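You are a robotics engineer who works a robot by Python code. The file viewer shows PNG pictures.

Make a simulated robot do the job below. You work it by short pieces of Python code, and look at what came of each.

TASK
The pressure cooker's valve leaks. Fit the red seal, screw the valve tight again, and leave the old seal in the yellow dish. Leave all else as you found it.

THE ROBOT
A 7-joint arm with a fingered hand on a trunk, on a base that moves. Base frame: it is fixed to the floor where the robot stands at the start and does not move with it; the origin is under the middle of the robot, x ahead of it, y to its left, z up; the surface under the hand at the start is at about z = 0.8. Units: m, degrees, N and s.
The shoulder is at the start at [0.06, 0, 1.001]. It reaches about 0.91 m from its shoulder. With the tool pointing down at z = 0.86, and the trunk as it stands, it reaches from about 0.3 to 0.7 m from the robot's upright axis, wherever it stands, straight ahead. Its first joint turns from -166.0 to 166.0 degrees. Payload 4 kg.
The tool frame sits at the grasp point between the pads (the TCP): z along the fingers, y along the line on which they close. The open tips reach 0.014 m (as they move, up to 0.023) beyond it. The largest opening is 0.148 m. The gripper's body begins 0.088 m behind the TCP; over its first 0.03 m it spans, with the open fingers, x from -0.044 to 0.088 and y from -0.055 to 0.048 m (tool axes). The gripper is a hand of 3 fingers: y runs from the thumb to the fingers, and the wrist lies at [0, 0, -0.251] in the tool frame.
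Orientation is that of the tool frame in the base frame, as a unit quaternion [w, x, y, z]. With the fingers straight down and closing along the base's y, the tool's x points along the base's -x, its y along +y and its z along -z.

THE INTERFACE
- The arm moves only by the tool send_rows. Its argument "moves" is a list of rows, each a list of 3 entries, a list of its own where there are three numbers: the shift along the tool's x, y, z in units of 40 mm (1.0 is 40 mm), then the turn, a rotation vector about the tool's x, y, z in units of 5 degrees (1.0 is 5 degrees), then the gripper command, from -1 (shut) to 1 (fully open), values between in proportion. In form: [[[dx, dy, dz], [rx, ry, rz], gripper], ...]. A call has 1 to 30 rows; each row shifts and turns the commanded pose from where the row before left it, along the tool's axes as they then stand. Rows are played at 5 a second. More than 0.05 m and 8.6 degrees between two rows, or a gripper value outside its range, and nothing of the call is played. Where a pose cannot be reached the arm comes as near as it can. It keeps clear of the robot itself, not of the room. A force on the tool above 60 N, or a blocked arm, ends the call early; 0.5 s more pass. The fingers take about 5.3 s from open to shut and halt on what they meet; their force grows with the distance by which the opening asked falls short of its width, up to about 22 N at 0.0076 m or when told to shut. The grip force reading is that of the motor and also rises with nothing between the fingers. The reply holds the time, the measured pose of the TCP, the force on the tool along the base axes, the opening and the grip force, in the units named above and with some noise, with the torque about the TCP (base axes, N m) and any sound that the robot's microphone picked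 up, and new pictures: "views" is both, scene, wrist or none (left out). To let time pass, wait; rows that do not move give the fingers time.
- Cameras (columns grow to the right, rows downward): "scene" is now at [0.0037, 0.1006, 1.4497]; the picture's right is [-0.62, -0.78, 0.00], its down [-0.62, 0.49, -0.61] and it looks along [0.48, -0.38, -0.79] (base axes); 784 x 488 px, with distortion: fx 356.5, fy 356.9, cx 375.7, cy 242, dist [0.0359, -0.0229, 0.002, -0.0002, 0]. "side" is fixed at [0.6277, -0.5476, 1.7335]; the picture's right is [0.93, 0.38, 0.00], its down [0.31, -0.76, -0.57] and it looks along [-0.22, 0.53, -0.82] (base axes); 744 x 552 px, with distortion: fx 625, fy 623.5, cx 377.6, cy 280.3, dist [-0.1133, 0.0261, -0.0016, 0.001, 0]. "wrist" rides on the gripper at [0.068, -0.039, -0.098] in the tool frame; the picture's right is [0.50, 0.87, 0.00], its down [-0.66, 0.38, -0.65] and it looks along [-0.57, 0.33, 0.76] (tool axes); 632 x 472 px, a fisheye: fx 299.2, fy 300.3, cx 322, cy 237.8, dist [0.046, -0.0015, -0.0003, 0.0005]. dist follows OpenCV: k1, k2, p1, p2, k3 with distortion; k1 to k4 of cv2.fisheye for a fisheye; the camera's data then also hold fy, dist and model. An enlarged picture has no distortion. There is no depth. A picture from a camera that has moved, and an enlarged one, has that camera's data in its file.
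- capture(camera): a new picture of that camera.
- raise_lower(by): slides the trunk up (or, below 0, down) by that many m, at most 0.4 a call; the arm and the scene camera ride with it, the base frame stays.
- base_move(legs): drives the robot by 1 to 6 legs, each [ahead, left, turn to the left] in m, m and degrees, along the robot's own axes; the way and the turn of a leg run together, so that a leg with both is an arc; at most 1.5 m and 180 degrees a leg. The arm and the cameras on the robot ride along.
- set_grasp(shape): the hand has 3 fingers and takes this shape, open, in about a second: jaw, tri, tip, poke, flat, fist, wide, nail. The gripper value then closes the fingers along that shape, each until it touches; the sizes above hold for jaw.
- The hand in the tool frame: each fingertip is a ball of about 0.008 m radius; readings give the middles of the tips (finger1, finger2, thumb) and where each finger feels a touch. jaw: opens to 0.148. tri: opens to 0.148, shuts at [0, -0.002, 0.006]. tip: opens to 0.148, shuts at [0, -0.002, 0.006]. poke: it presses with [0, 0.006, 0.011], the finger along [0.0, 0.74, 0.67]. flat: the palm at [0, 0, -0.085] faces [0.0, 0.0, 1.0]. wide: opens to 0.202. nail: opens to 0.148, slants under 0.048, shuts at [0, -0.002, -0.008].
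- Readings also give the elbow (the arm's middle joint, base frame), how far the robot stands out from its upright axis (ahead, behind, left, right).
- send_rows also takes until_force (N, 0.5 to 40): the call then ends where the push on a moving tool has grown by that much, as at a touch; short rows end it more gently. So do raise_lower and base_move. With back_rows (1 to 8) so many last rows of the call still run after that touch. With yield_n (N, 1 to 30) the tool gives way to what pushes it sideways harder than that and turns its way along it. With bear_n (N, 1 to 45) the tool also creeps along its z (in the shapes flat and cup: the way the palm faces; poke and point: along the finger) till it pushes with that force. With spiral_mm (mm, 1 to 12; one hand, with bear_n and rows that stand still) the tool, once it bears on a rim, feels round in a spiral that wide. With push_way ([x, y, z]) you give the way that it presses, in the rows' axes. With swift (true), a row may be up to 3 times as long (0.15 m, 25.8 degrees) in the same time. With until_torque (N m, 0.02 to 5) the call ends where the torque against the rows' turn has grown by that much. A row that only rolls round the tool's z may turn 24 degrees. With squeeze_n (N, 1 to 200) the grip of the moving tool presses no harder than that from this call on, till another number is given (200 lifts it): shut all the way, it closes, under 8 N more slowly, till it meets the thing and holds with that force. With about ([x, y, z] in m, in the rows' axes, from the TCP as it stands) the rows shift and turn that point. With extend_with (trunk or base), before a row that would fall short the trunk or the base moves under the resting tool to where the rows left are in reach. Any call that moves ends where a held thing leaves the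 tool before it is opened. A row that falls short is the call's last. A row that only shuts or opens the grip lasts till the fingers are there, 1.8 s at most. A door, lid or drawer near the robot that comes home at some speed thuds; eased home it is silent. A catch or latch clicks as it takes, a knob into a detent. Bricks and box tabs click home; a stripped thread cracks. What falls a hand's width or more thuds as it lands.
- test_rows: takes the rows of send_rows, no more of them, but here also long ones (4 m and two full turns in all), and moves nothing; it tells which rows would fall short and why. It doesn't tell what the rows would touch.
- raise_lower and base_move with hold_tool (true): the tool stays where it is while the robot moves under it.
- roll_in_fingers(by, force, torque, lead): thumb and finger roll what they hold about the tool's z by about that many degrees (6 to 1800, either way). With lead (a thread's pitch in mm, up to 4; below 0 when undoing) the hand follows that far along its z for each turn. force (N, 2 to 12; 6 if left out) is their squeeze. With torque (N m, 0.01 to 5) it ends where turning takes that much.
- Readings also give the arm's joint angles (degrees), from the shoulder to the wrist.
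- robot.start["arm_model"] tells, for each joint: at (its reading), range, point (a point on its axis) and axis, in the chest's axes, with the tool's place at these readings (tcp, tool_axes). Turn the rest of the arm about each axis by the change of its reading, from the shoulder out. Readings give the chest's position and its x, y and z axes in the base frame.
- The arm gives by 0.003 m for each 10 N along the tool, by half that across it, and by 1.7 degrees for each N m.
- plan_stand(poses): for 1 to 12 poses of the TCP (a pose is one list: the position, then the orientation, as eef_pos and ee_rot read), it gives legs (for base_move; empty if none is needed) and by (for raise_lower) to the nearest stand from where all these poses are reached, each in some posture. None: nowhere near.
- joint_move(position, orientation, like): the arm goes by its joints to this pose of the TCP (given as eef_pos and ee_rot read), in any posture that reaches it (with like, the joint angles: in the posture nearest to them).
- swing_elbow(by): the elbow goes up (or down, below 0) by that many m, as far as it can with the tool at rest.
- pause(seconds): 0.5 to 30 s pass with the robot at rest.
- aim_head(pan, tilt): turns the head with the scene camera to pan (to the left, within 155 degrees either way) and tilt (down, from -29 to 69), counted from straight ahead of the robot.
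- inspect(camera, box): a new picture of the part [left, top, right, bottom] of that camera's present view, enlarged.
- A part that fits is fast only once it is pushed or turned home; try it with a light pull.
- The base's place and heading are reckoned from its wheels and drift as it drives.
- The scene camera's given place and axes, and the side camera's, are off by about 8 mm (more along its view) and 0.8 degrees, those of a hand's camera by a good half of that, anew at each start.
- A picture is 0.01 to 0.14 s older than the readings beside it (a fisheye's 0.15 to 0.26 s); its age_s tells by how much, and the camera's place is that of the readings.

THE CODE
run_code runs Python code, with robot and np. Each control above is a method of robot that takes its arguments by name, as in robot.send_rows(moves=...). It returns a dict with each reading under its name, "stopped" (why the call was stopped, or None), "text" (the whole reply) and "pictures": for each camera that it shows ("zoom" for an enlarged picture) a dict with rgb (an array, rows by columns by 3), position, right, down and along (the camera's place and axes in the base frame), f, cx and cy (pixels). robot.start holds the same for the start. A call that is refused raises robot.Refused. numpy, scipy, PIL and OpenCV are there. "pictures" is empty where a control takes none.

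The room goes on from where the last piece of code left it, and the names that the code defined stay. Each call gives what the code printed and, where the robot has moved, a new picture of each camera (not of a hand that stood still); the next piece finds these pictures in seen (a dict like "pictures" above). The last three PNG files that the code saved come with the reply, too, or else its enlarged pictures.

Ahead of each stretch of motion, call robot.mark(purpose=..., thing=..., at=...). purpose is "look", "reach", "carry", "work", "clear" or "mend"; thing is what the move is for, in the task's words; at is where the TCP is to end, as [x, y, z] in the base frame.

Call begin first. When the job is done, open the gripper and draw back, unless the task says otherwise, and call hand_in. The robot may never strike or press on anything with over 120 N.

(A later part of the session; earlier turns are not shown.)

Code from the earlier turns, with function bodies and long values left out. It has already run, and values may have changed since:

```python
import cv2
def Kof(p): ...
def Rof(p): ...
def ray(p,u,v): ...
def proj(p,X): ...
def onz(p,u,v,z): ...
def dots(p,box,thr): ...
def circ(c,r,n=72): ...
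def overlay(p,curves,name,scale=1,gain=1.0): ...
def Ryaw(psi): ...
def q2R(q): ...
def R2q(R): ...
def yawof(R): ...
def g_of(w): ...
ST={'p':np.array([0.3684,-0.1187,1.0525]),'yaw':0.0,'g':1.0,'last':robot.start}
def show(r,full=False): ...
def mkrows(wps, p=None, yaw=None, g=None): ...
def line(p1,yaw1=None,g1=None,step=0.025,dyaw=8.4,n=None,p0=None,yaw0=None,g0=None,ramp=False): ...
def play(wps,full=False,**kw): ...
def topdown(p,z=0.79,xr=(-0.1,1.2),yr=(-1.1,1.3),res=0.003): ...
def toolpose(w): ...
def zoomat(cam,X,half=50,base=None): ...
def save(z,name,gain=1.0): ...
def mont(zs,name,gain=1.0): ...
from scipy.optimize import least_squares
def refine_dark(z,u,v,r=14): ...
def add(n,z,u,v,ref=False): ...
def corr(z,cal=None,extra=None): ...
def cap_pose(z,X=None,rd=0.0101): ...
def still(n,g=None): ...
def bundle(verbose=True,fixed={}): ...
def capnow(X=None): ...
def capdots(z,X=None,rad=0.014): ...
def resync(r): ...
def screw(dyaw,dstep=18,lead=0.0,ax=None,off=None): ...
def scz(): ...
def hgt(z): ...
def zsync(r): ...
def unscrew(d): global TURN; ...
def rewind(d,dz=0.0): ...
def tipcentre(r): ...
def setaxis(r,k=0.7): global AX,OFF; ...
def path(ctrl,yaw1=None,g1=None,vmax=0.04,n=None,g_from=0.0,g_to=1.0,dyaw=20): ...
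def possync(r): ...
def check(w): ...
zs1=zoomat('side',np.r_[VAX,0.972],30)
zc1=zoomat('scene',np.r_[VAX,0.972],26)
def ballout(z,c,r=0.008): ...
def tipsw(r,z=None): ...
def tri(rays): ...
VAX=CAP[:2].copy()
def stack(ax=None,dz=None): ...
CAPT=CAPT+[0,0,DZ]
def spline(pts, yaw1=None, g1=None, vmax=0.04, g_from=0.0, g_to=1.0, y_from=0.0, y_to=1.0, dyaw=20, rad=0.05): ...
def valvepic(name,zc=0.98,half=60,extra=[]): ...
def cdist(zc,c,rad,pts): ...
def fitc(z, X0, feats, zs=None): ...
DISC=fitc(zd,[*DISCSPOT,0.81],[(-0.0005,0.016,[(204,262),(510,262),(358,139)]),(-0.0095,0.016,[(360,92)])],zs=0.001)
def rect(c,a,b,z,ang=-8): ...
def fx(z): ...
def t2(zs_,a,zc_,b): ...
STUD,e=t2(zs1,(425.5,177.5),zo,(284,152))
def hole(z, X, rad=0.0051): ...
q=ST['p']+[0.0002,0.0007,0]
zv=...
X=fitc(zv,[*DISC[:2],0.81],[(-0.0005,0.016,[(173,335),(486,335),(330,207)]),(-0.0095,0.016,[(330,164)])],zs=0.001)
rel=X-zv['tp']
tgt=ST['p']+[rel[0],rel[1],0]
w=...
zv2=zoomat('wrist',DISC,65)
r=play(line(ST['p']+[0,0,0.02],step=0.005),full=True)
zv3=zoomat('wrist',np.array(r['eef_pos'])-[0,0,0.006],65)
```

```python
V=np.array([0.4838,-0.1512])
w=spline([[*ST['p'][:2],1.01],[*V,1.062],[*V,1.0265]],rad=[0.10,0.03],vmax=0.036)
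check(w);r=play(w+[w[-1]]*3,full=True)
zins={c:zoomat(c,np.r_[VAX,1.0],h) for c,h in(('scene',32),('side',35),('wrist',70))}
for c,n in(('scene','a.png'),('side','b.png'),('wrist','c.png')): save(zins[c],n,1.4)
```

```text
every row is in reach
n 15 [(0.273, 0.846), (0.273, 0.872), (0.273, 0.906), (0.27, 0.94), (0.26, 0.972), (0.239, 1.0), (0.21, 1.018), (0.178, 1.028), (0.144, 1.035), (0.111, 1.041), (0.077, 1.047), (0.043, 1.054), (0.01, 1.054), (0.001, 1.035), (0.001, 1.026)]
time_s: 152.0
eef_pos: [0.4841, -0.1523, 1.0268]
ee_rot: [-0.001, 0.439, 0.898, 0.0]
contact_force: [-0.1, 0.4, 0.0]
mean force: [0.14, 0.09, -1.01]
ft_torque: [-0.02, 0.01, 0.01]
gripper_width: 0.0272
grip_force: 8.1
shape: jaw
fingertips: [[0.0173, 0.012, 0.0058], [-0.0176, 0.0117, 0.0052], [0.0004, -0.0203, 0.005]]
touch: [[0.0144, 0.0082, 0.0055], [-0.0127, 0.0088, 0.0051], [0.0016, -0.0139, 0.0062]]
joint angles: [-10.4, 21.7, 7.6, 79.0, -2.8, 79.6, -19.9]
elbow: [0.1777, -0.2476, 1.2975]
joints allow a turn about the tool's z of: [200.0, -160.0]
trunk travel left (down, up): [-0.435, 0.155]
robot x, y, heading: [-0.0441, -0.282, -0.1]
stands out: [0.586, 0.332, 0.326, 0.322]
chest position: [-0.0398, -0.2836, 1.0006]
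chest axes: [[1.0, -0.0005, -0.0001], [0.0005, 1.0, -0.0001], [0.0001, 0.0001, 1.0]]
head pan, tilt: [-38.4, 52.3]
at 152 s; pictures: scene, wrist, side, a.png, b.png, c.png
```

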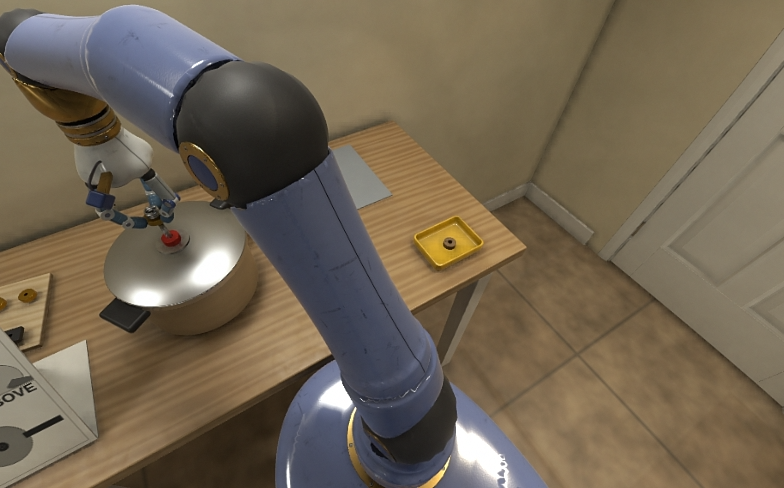

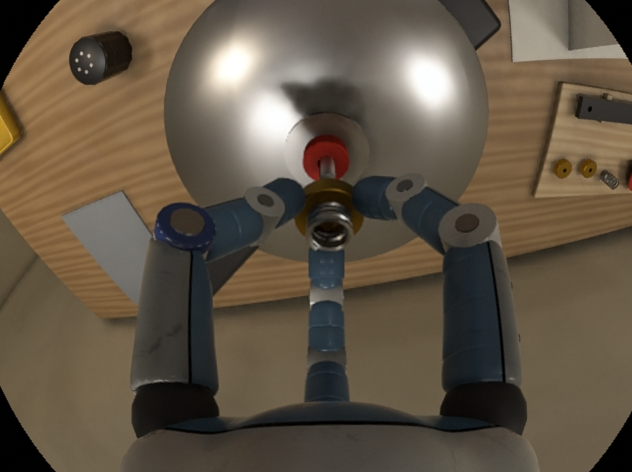

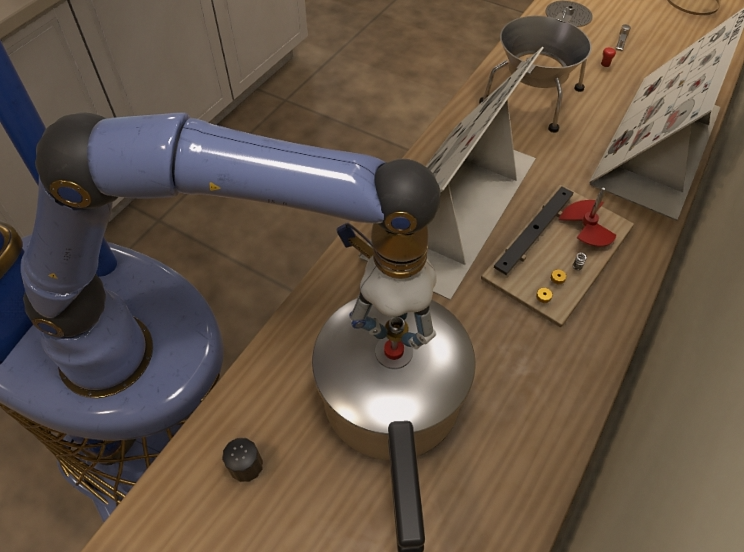

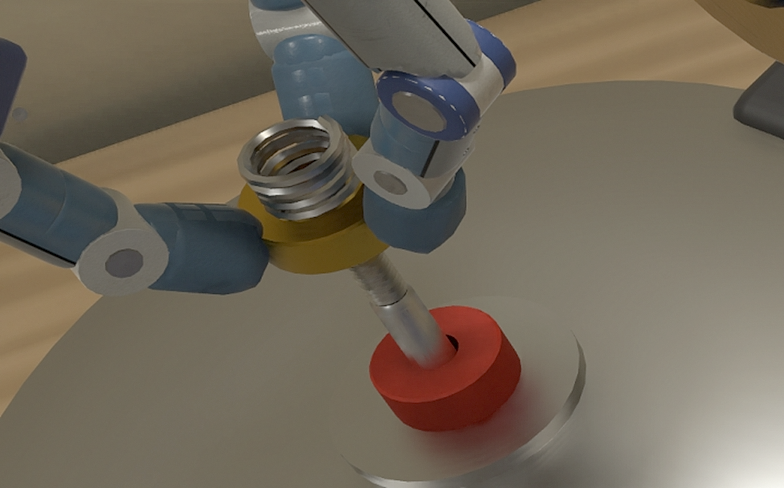

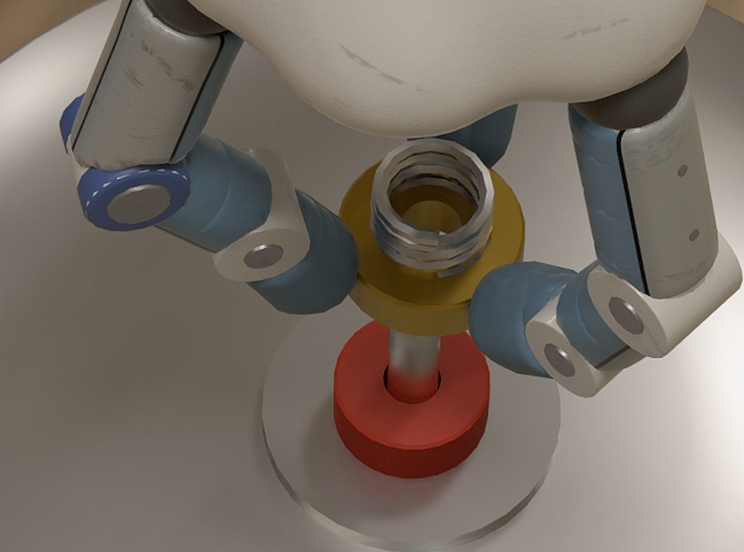

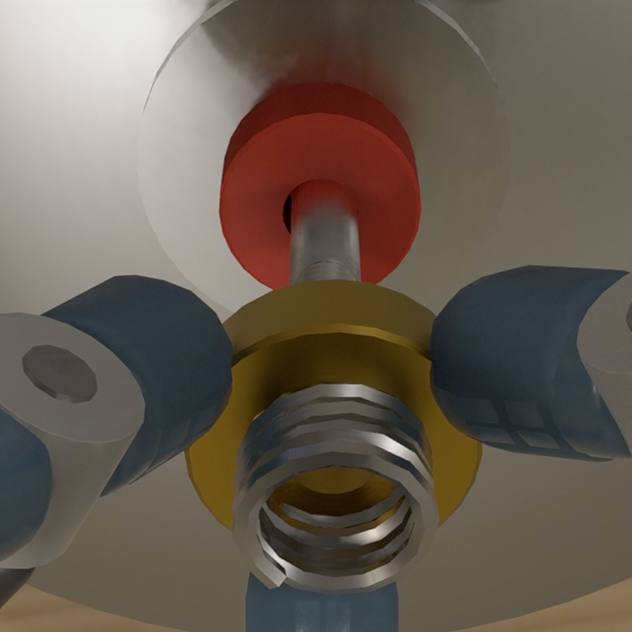

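```python
def fit2(X0,items):
    def res(x):
        o=[]
        for z,dz,rad,pts in items: o+=cdist(fx(z),x+[0,0,dz],rad,pts)
        return np.array(o)
    s=least_squares(res,np.array(X0,float),x_scale=0.001,diff_step=1e-5);print(s.x,s.fun.round(1));return s.x
S_,C_=zins['side'],zins['scene']
H=fit2([0.485,-0.151,1.021],[(S_,-0.0005,0.016,[(524.5,228),(340,215),(360,177),(430,309),(505,181)]),(S_,-0.0097,0.016,[(428,336)]),(C_,-0.0005,0.016,[(239,200),(300,241)]),(C_,-0.0097,0.016,[(310,273.5),(360,263)])])
print('shift',STUD-H, t2(S_,(433,190),C_,(290,154)))
for c,n in(('scene','a.png'),('side','b.png')): overlay(fx(zins[c]),[circ(H,0.0051,30),circ(H-[0,0,.0005],0.016),circ(H-[0,0,.0097],0.016),circ([*STUD[:2],0.9885],0.0045,24)],n,gain=1.4)
```

```text
[ 0.4861 -0.1514  1.0213] [-1.9 -2.1 -1.9 -1.6 -1.5 -2.  -1.1 -2.1  1.2  0.5]
shift [-0.0023  0.0007 -0.0171] (array([ 0.4857, -0.1504,  1.0316]), [np.float64(0.00011664493425537256), np.float64(0.00011664493425521683)])
at 152 s; pictures: a.png, b.png
```

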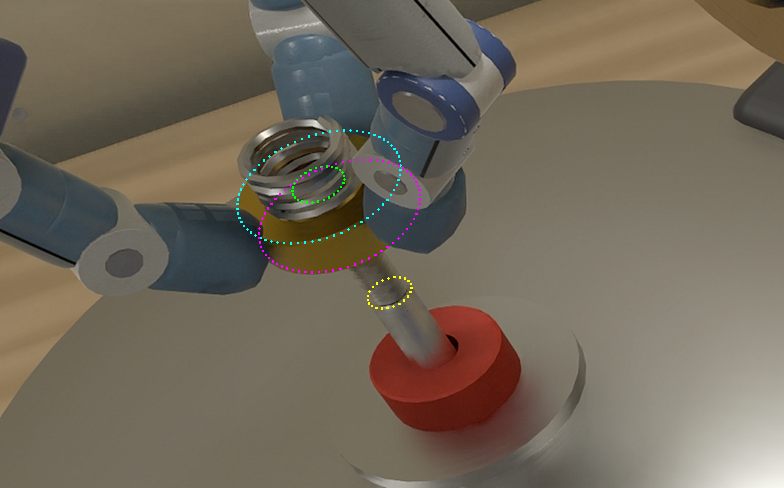

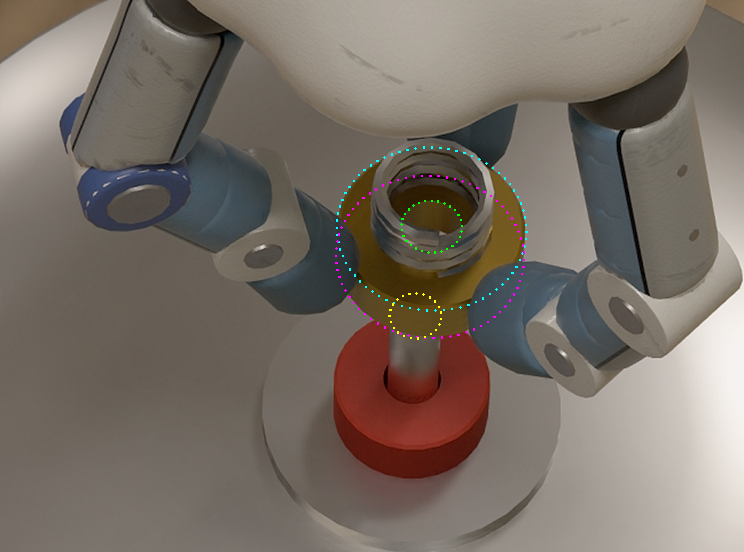

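```python
zprev=zins;Hprev=H.copy()
w=line(ST['p']+[-0.0021,0.0005,-0.0042],n=2)
r=play(w+[w[-1]]*2)
zins={c:zoomat(c,np.r_[VAX,1.0],h) for c,h in(('scene',32),('side',35))}
def track(z0,z1,X,half=62):
    u,v=proj(fx(z0),X)[0];ui,vi=int(u),int(v)
    T=z0['rgb'][vi-half:vi+half,ui-half:ui+half].astype(np.float32)
    m=cv2.matchTemplate(z1['rgb'].astype(np.float32),T,cv2.TM_CCOEFF_NORMED);j,i=np.unravel_index(m.argmax(),m.shape)
    di=0.5*(m[j,i-1]-m[j,i+1])/(m[j,i-1]-2*m[j,i]+m[j,i+1]);dj=0.5*(m[j-1,i]-m[j+1,i])/(m[j-1,i]-2*m[j,i]+m[j+1,i])
    return (i+di+half+u-ui,j+dj+half+v-vi)
a=track(zprev['side'],zins['side'],Hprev);b=track(zprev['scene'],zins['scene'],Hprev)
H,e=t2(zins['side'],a,zins['scene'],b);print(H,e,'shift',STUD-H)
for c,n in(('scene','a.png'),('side','b.png')): overlay(fx(zins[c]),[circ([*STUD[:2],H[2]],0.0051,30),circ([*STUD[:2],H[2]-.0005],0.0157),circ([*STUD[:2],H[2]-.0097],0.0157),circ([*STUD[:2],0.9885],0.0045,24)],n,gain=1.4)
```

```text
t 152.9 p [0.4808, -0.1508, 1.0219] yaw -52.1 z [-0.0018  0.0009] F [0.2, -0.8, -0.3] T [0.0, 0.01, 0.0] w 0.0272 gf 7.6 j7 -19.6 stop None
[ 0.4835 -0.1501  1.017 ] [np.float64(2.496316784288621e-06), np.float64(2.496316784240297e-06)] shift [ 0.0003 -0.0005 -0.0128]
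at 153 s; pictures: scene, wrist, side, a.png, b.png
```

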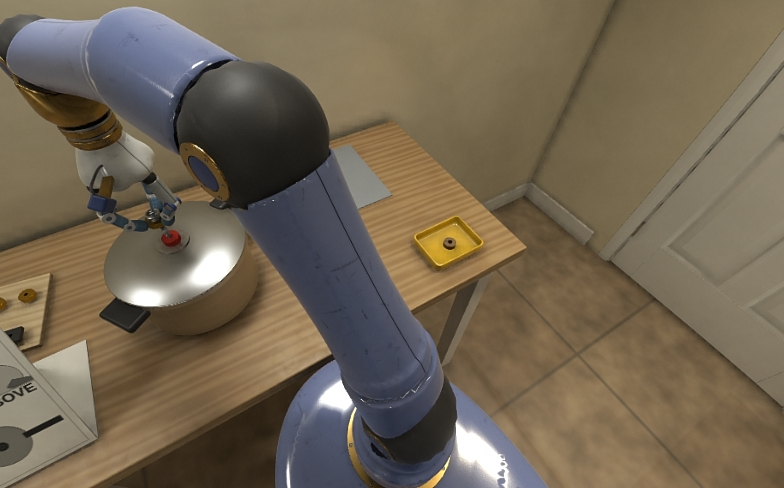

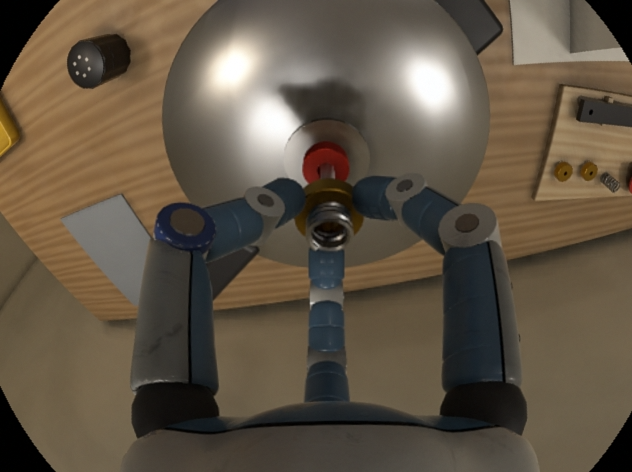

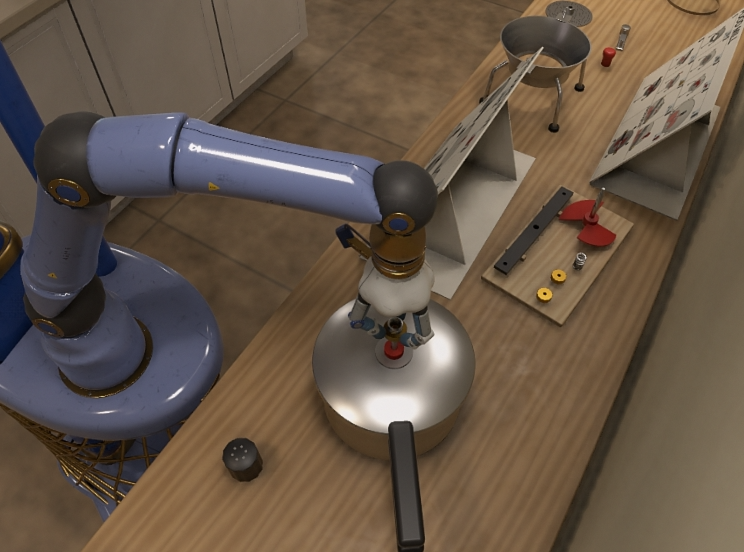

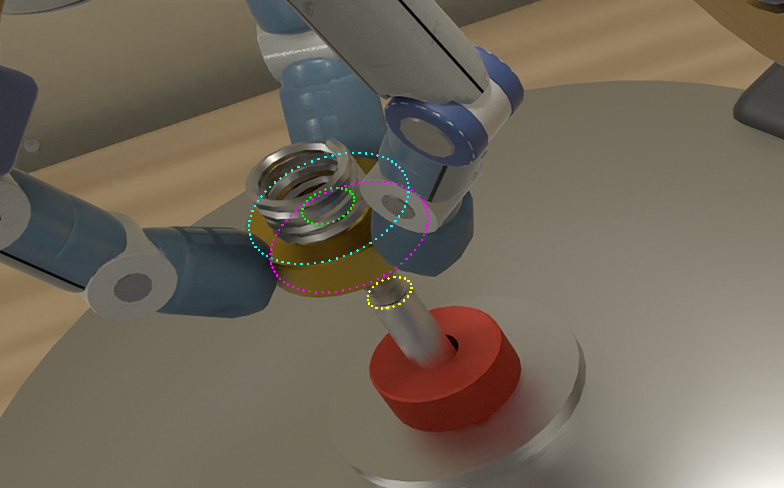

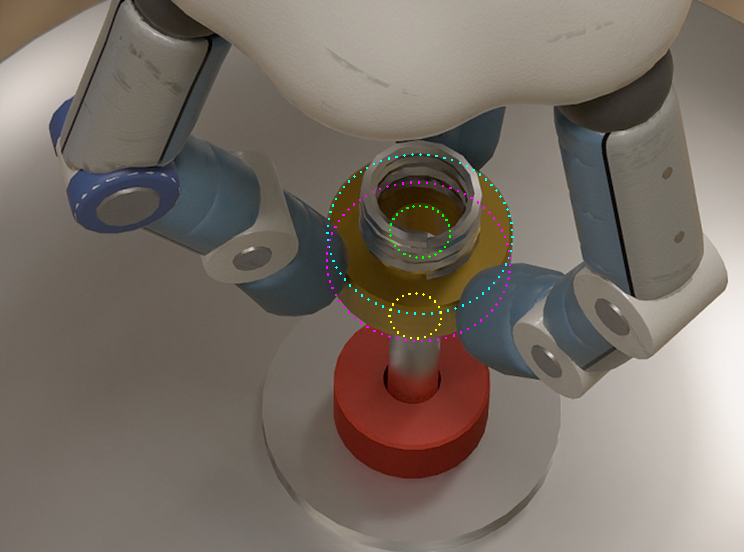

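```python
p1=ST['p']+[0.0001,-0.0003,-0.0015];p2=p1+[0,0,-0.006];p3=p2+[0,0,-0.038]
w=line(p1,n=1)+line(p2,p0=p1,n=4)+line(p3,p0=p2,n=17)
r=play(w,until_force=3,full=True)
ST['yaw']=-52.0;ST['p'][:2]=p1[:2]
zins={c:zoomat(c,np.r_[VAX,0.98],h) for c,h in(('scene',32),('side',35),('wrist',70))}
for c,n in(('scene','a.png'),('side','b.png')): overlay(fx(zins[c]),[circ([*STUD[:2],0.9765],0.0158),circ([*STUD[:2],0.9672],0.0158)],n,gain=1.4)
save(zins['wrist'],'c.png',1.3)
```

```text
time_s: 157.7
eef_pos: [0.4828, -0.1506, 0.9821]
ee_rot: [-0.001, 0.439, 0.898, 0.0]
contact_force: [0.9, 0.5, -0.1]
ft_torque: [0.02, 0.02, 0.0]
gripper_width: 0.0279
grip_force: 8.3
shape: jaw
fingertips: [[0.0183, 0.0105, 0.004], [-0.0176, 0.0117, 0.0052], [0.0004, -0.0203, 0.005]]
touch: [[0.0138, 0.0077, 0.005], [-0.0117, 0.009, 0.0049], [0.0011, -0.014, 0.005]]
joint angles: [-10.4, 22.4, 7.6, 85.6, -3.0, 72.2, -19.5]
elbow: [0.1785, -0.2484, 1.2989]
joints allow a turn about the tool's z of: [240.0, -190.0]
trunk travel left (down, up): [-0.435, 0.155]
robot x, y, heading: [-0.0441, -0.282, -0.1]
stands out: [0.584, 0.332, 0.326, 0.322]
chest position: [-0.0399, -0.2836, 1.0006]
chest axes: [[1.0, -0.0005, -0.0001], [0.0005, 1.0, -0.0001], [0.0001, 0.0001, 1.0]]
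head pan, tilt: [-38.4, 52.3]
stopped in row 22: the force on the tool changed by as much as was asked; the commanded pose now lies on the row's line, as far along as the tool got
at 158 s; pictures: scene, wrist, side, a.png, b.png, c.png
```

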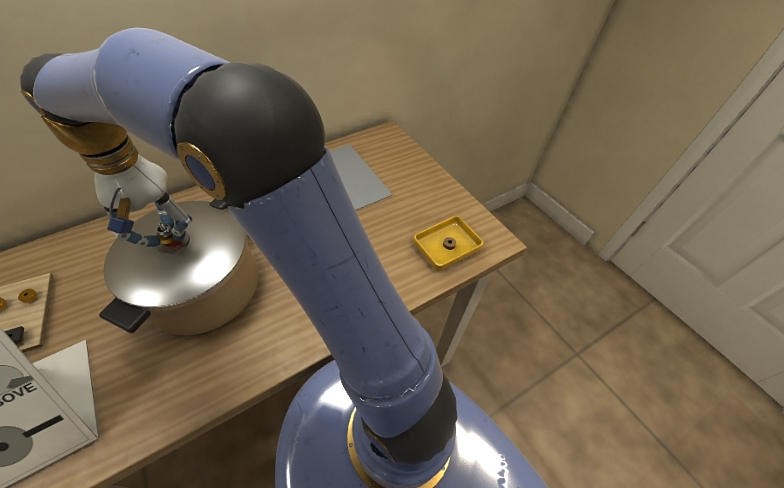

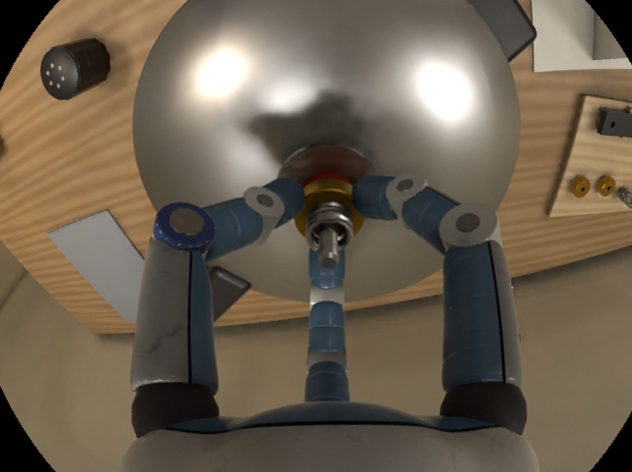

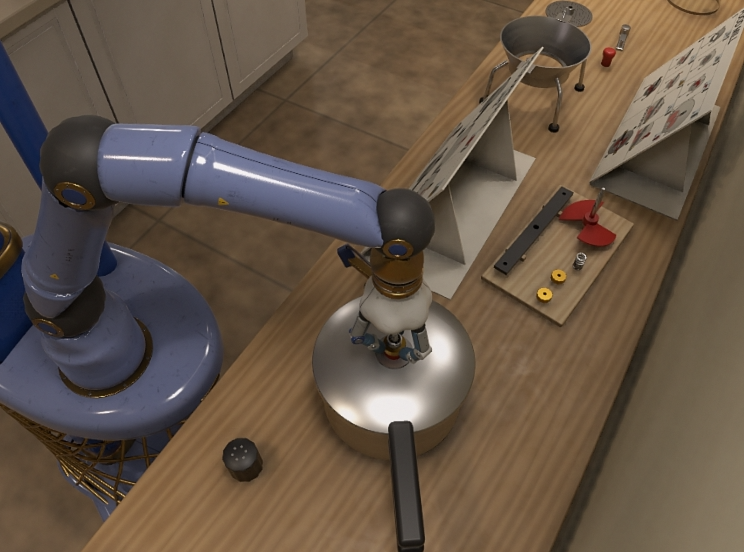

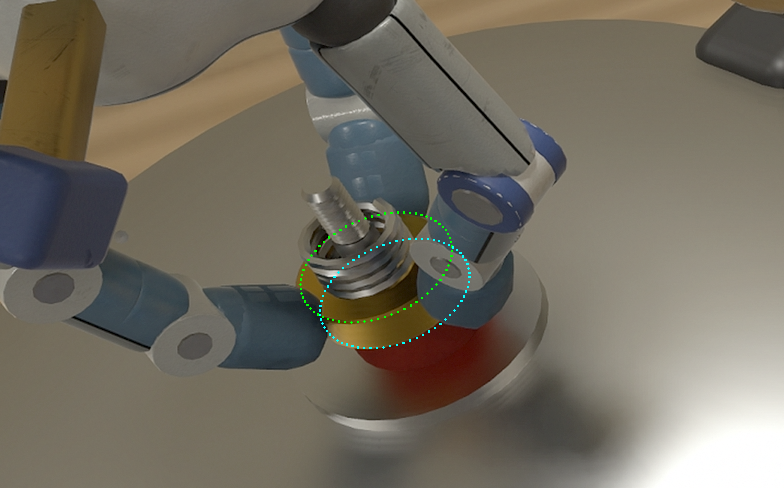

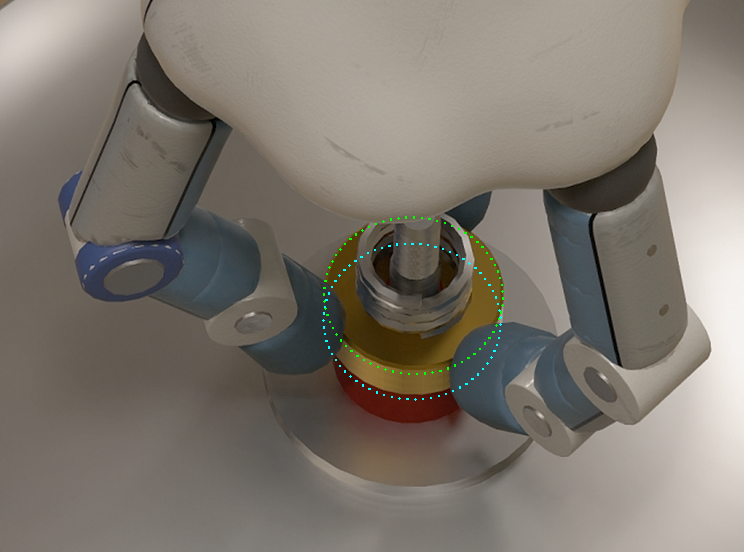

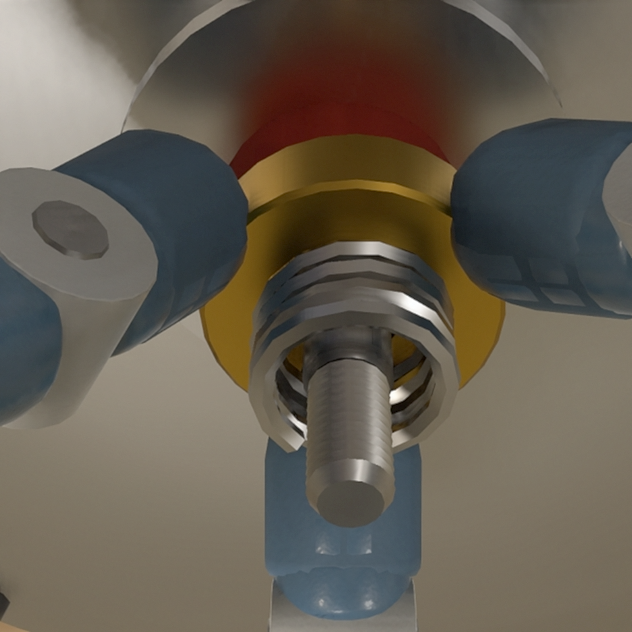

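```python
robot.mark(purpose='clear',thing="the valve's brass disc with its spring",at=[0.483,-0.151,1.03])
ST['p']=np.array([0.4825,-0.1508,0.9821])
q=ST['p']+[0,-0.0005,-0.0003]
r=play([(q,-52.0,-1)]+[(q,-52.0,g_of(0.048))])
if r['gripper_width']>0.042:
    robot.mark(purpose='reach',thing="the valve's cap",at=[0.323,-0.346,0.828])
    w=spline([[*ST['p'][:2],1.06],[*CAPT[:2],1.01],[*CAPT[:2],0.876]],yaw1=45,g1=g_of(0.078),g_from=0.0,g_to=0.6,y_from=0.15,y_to=0.92,rad=[0.03,0.09],dyaw=15)
    check(w);r=play(w+[w[-1]]*2)
    z=zoomat('wrist',CAPT,85);c=cap_pose(z,CAPT,rd=0.01);print(c,c['c']-z['tp'])
    zfin_c=zoomat('scene',np.r_[VAX,0.972],26);zfin_s=zoomat('side',np.r_[VAX,0.972],30)
    mont([zc1,zfin_c],'a.png',1.4);mont([zs1,zfin_s],'b.png',1.4)
```

```text
t 159.2 p [0.4819, -0.152, 0.9822] yaw -52.1 z [-0.0018  0.0009] F [-0.1, -0.4, -0.1] T [0.02, 0.02, 0.01] w 0.0489 gf 0.0 j7 -19.5 stop None
every row is in reach
n 13 [(0.001, 0.995), (0.001, 1.025), (0.018, 1.055), (0.057, 1.049), (0.095, 1.041), (0.133, 1.034), (0.171, 1.026), (0.207, 1.012), (0.236, 0.986), (0.25, 0.95), (0.253, 0.911), (0.253, 0.886), (0.253, 0.876)]
Traceback (most recent call last):
  File "code64", line 9, in <module>
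    check(w);r=play(w+[w[-1]]*2)
               ~~~~^^^^^^^^^^^^^
  File "code8", line 36, in play
    r=robot.send_rows(moves=rows,**kw)
Refused: row 4 steps farther than a row can; nothing moved
at 159 s; pictures: scene, wrist, side
```

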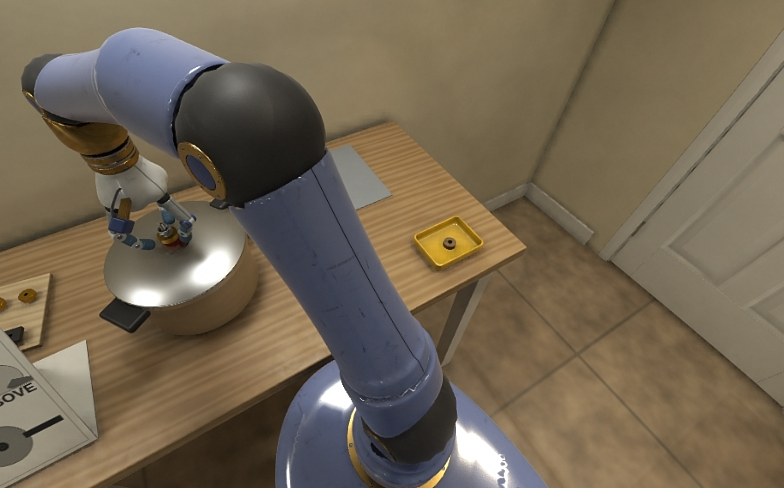

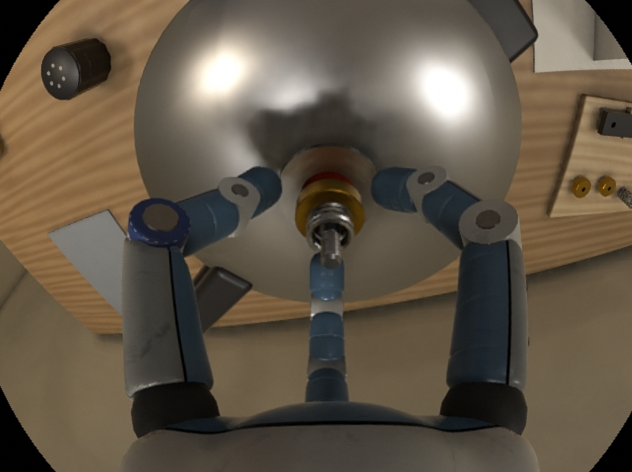

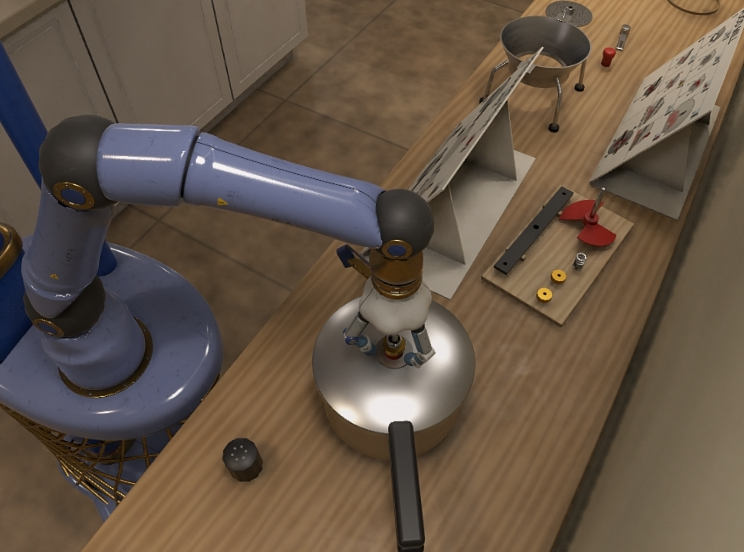

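```python
w=spline([[*ST['p'][:2],1.06],[*CAPT[:2],1.01],[*CAPT[:2],0.876]],yaw1=36,g1=g_of(0.078),g_from=0.0,g_to=0.6,y_from=0.0,y_to=1.0,rad=[0.03,0.09],dyaw=8.3)
check(w);r=play(w+[w[-1]]*2)
z=zoomat('wrist',CAPT,85);c=cap_pose(z,CAPT,rd=0.01);print(c,c['c']-z['tp'])
zfin_c=zoomat('scene',np.r_[VAX,0.972],26);zfin_s=zoomat('side',np.r_[VAX,0.972],30)
mont([zc1,zfin_c],'a.png',1.4);mont([zs1,zfin_s],'b.png',1.4)
```

```text
every row is in reach
n 13 [(0.001, 0.995), (0.001, 1.025), (0.018, 1.055), (0.057, 1.049), (0.095, 1.041), (0.133, 1.034), (0.171, 1.026), (0.207, 1.012), (0.236, 0.986), (0.25, 0.95), (0.253, 0.911), (0.253, 0.886), (0.253, 0.876)]
t 162.5 p [0.3232, -0.3447, 0.8761] yaw 35.5 z [-0.0044  0.0007] F [-0.3, 0.1, -0.4] T [-0.02, -0.02, 0.02] w 0.0775 gf 0.0 j7 -137.3 stop None
{'n': 6, 'c': array([ 0.3228, -0.346 ,  0.8558]), 'ang': np.float64(-20.7), 'tilt': array([-0.3,  0.1]), 'rms': np.float64(0.07), 'intool': array([0.0007, 0.0002, 0.0205])} [-0.0007 -0.0002 -0.0205]
at 163 s; pictures: scene, wrist, side, a.png, b.png
```

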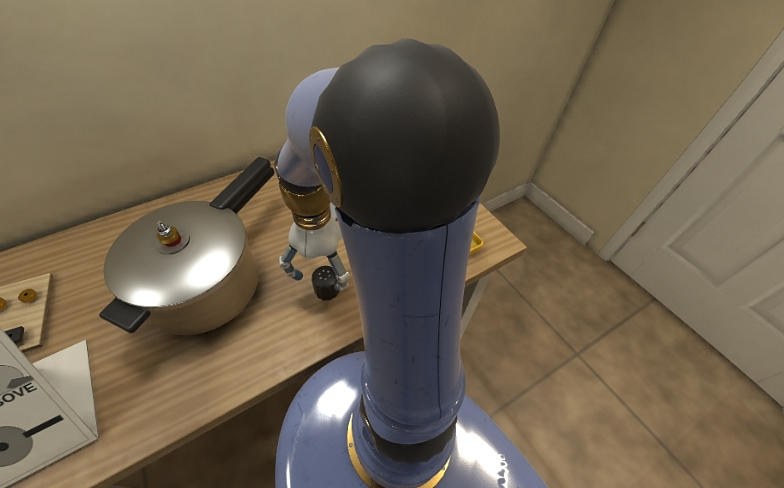

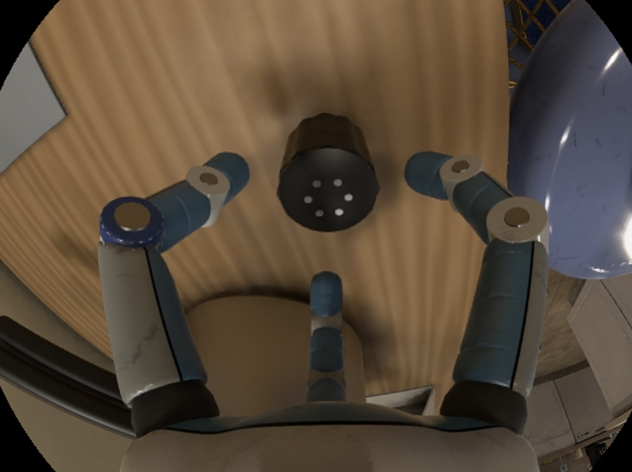

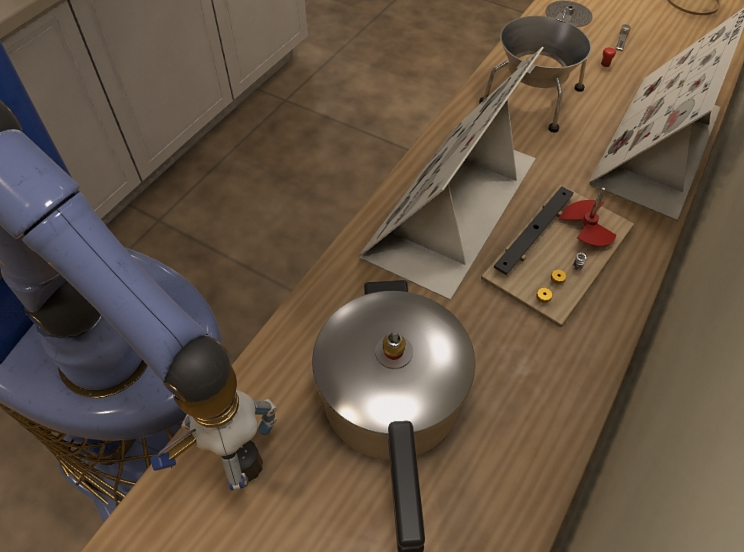

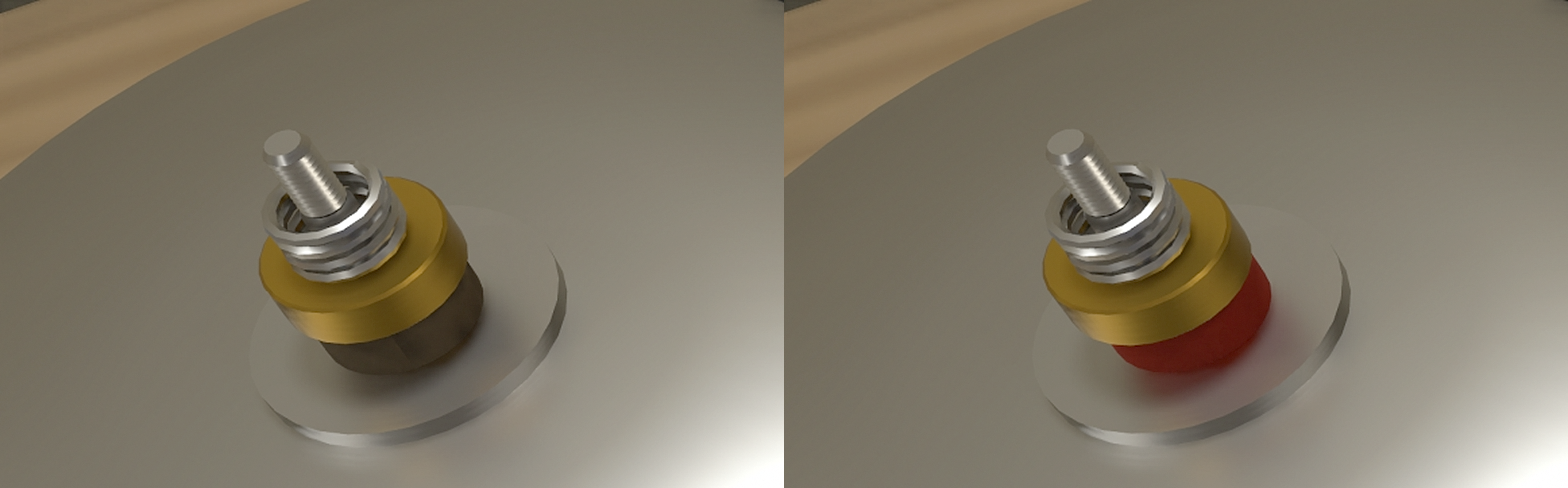

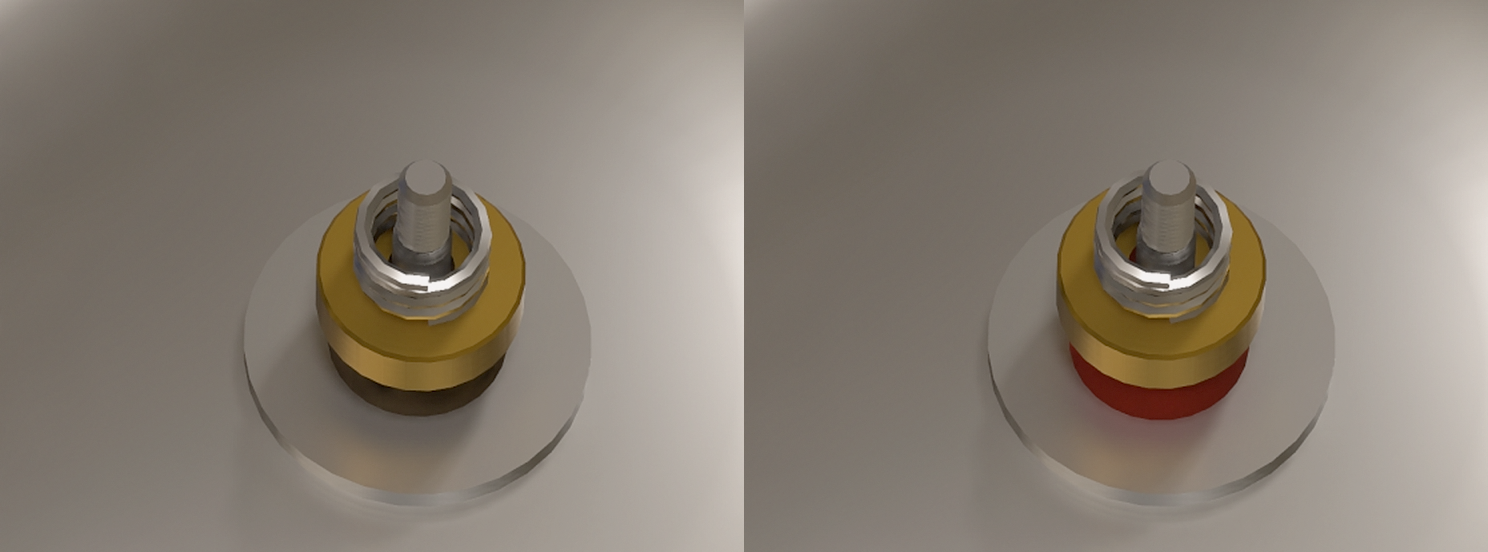

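```python
w=path([ST['p']+[-0.0005,-0.0002,-0.048]],g1=g_of(0.064),n=5,g_from=0.4)
r=play(w)
r=play(still(3,-1),squeeze_n=200,full=True)
z=zoomat('wrist',CAPT,95);c=cap_pose(z,CAPT,rd=0.01);print(c,c['c']-z['tp'],tipcentre(r))
```

```text
t 163.9 p [0.3223, -0.3463, 0.8284] yaw 35.5 z [-0.005   0.0026] F [-0.4, 0.2, -0.1] T [-0.01, 0.01, 0.05] w 0.0632 gf 0.0 j7 -137.6 stop None
time_s: 165.6
eef_pos: [0.3223, -0.3463, 0.8283]
ee_rot: [-0.002, -0.305, 0.952, 0.001]
contact_force: [-0.1, -0.4, 0.6]
mean force: [-0.04, 0.03, 0.15]
ft_torque: [-0.02, -0.01, 0.02]
gripper_width: 0.044
grip_force: 22.3
shape: jaw
fingertips: [[0.0265, 0.0159, 0.0053], [-0.0252, 0.0147, 0.0047], [-0.0002, -0.0278, 0.006]]
touch: [[0.023, 0.0125, 0.0052], [-0.0223, 0.0119, 0.0052], [-0.0005, -0.0233, 0.0058]]
joint angles: [10.6, 10.2, -1.1, 135.4, 0.3, 34.6, -137.6]
elbow: [0.1142, -0.302, 1.3259]
joints allow a turn about the tool's z of: [360.0, -40.0]
trunk travel left (down, up): [-0.435, 0.155]
robot x, y, heading: [-0.0441, -0.282, -0.1]
stands out: [0.414, 0.332, 0.326, 0.322]
chest position: [-0.0399, -0.2837, 1.0006]
chest axes: [[1.0, -0.0005, -0.0001], [0.0005, 1.0, 0.0], [0.0001, 0.0, 1.0]]
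head pan, tilt: [-38.4, 52.3]
{'n': 6, 'c': array([ 0.3228, -0.3443,  0.8557]), 'ang': np.float64(-19.8), 'tilt': array([0.2, 0. ]), 'rms': np.float64(0.08), 'intool': array([-0.0003,  0.0002, -0.0287])} [0.0002 0.0004 0.0287] [0.001  0.0015 0.    ]
at 166 s; pictures: scene, wrist, side, 357_zoom.png
```

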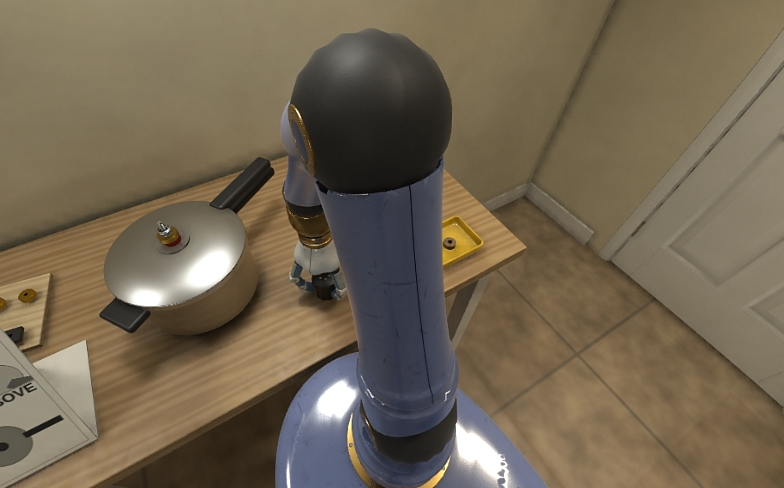

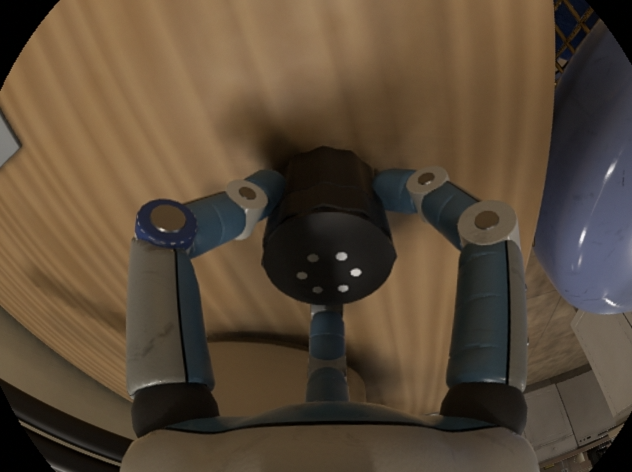

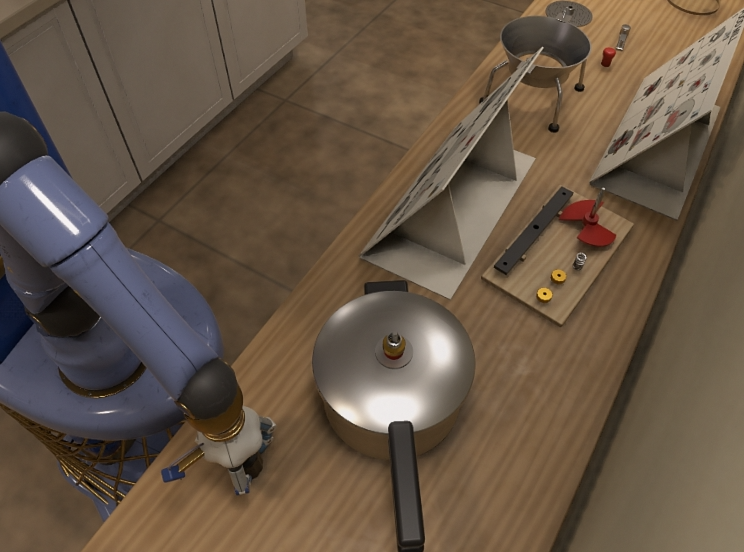

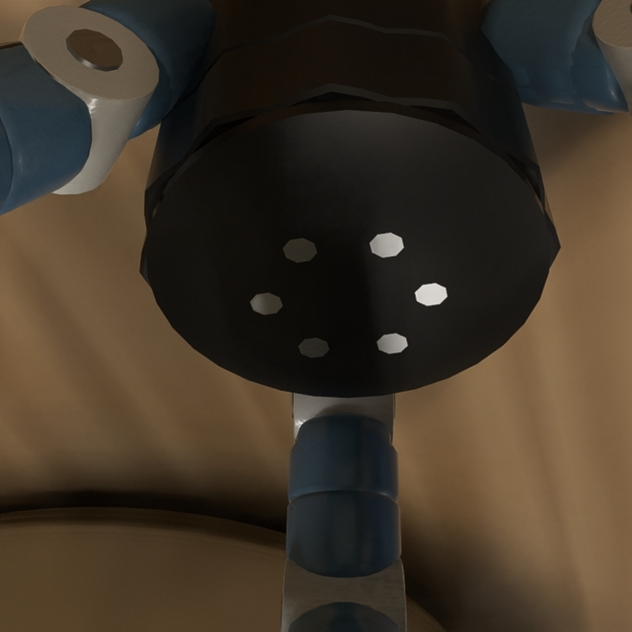

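```python
robot.mark(purpose='carry',thing="the valve's cap, onto the stud",at=[0.484,-0.151,0.989])
V=np.array([0.4838,-0.1508])
w=spline([[*ST['p'][:2],1.02],[*V,1.085],[*V,1.016]],yaw1=116,y_from=0.1,y_to=0.97,rad=[0.10,0.03],dyaw=8.2)
check(w);r=play(w+[w[-1]]*3,full=True)
def capwhere(r):
    Xe=np.r_[STUD[:2],r['eef_pos'][2]+0.0283]
    z=zoomat('wrist',Xe,95);c=cap_pose(z,z['tp']+[0,0,0.0287],rd=0.01);print(c)
    zz={c:zoomat(c,np.r_[VAX,1.0],h) for c,h in(('scene',38),('side',42))}
    for cc,n in(('scene','a.png'),('side','b.png')):
        print(cc,capdots(fx(zz[cc]),Xe))
        overlay(fx(zz[cc]),[circ(Xe,0.01,36),circ(Xe-[0,0,0.0565],0.0272),circ([*STUD[:2],0.9547],0.027)],n,gain=1.6)
    return zz,Xe,c
zz,Xe,c=capwhere(r)
```

```text
every row is in reach
n 15 [(0.254, 0.841), (0.254, 0.869), (0.254, 0.906), (0.252, 0.943), (0.243, 0.978), (0.223, 1.009), (0.193, 1.031), (0.159, 1.044), (0.123, 1.053), (0.087, 1.063), (0.051, 1.072), (0.015, 1.079), (0.0, 1.049), (0.0, 1.025), (0.0, 1.016)]
time_s: 169.3
eef_pos: [0.4836, -0.1534, 1.0175]
ee_rot: [0.001, 0.846, -0.534, -0.001]
contact_force: [0.6, 0.5, -0.1]
mean force: [0.14, 0.08, -0.91]
ft_torque: [0.0, 0.0, -0.02]
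gripper_width: 0.0441
grip_force: 21.4
shape: jaw
fingertips: [[0.0267, 0.0148, 0.0052], [-0.0252, 0.0147, 0.0047], [0.0004, -0.029, 0.0056]]
touch: [[0.0225, 0.0115, 0.0041], [-0.0223, 0.0121, 0.0059], [-0.0001, -0.0239, 0.0057]]
joint angles: [20.3, 29.5, 54.0, 80.7, -23.7, 81.7, -171.9]
elbow: [0.2045, -0.3216, 1.2838]
joints allow a turn about the tool's z of: [360.0, -20.0]
trunk travel left (down, up): [-0.435, 0.155]
robot x, y, heading: [-0.0441, -0.282, -0.1]
stands out: [0.614, 0.332, 0.326, 0.322]
chest position: [-0.0398, -0.2836, 1.0004]
chest axes: [[1.0, -0.0006, -0.0001], [0.0006, 1.0, -0.0001], [0.0001, 0.0001, 1.0]]
head pan, tilt: [-38.4, 52.3]
{'n': 5, 'c': array([ 0.4838, -0.1527,  1.0453]), 'ang': np.float64(0.3), 'tilt': array([0.3, 0.6]), 'rms': np.float64(0.03), 'intool': array([-0.0004, -0.0003, -0.0286])}
scene (array([[319.1497,  99.2517],
       [275.9329, 103.4295],
       [332.7628, 122.3013],
       [245.1656, 130.7881],
       [302.4812, 149.9437],
       [258.2533, 154.2733]]), [147, 149, 156, 151, 160, 150])
side (array([[459.5041, 190.4426],
       [420.0404, 216.8971]]), [244, 272])
at 169 s; pictures: scene, wrist, side, a.png, b.png
```

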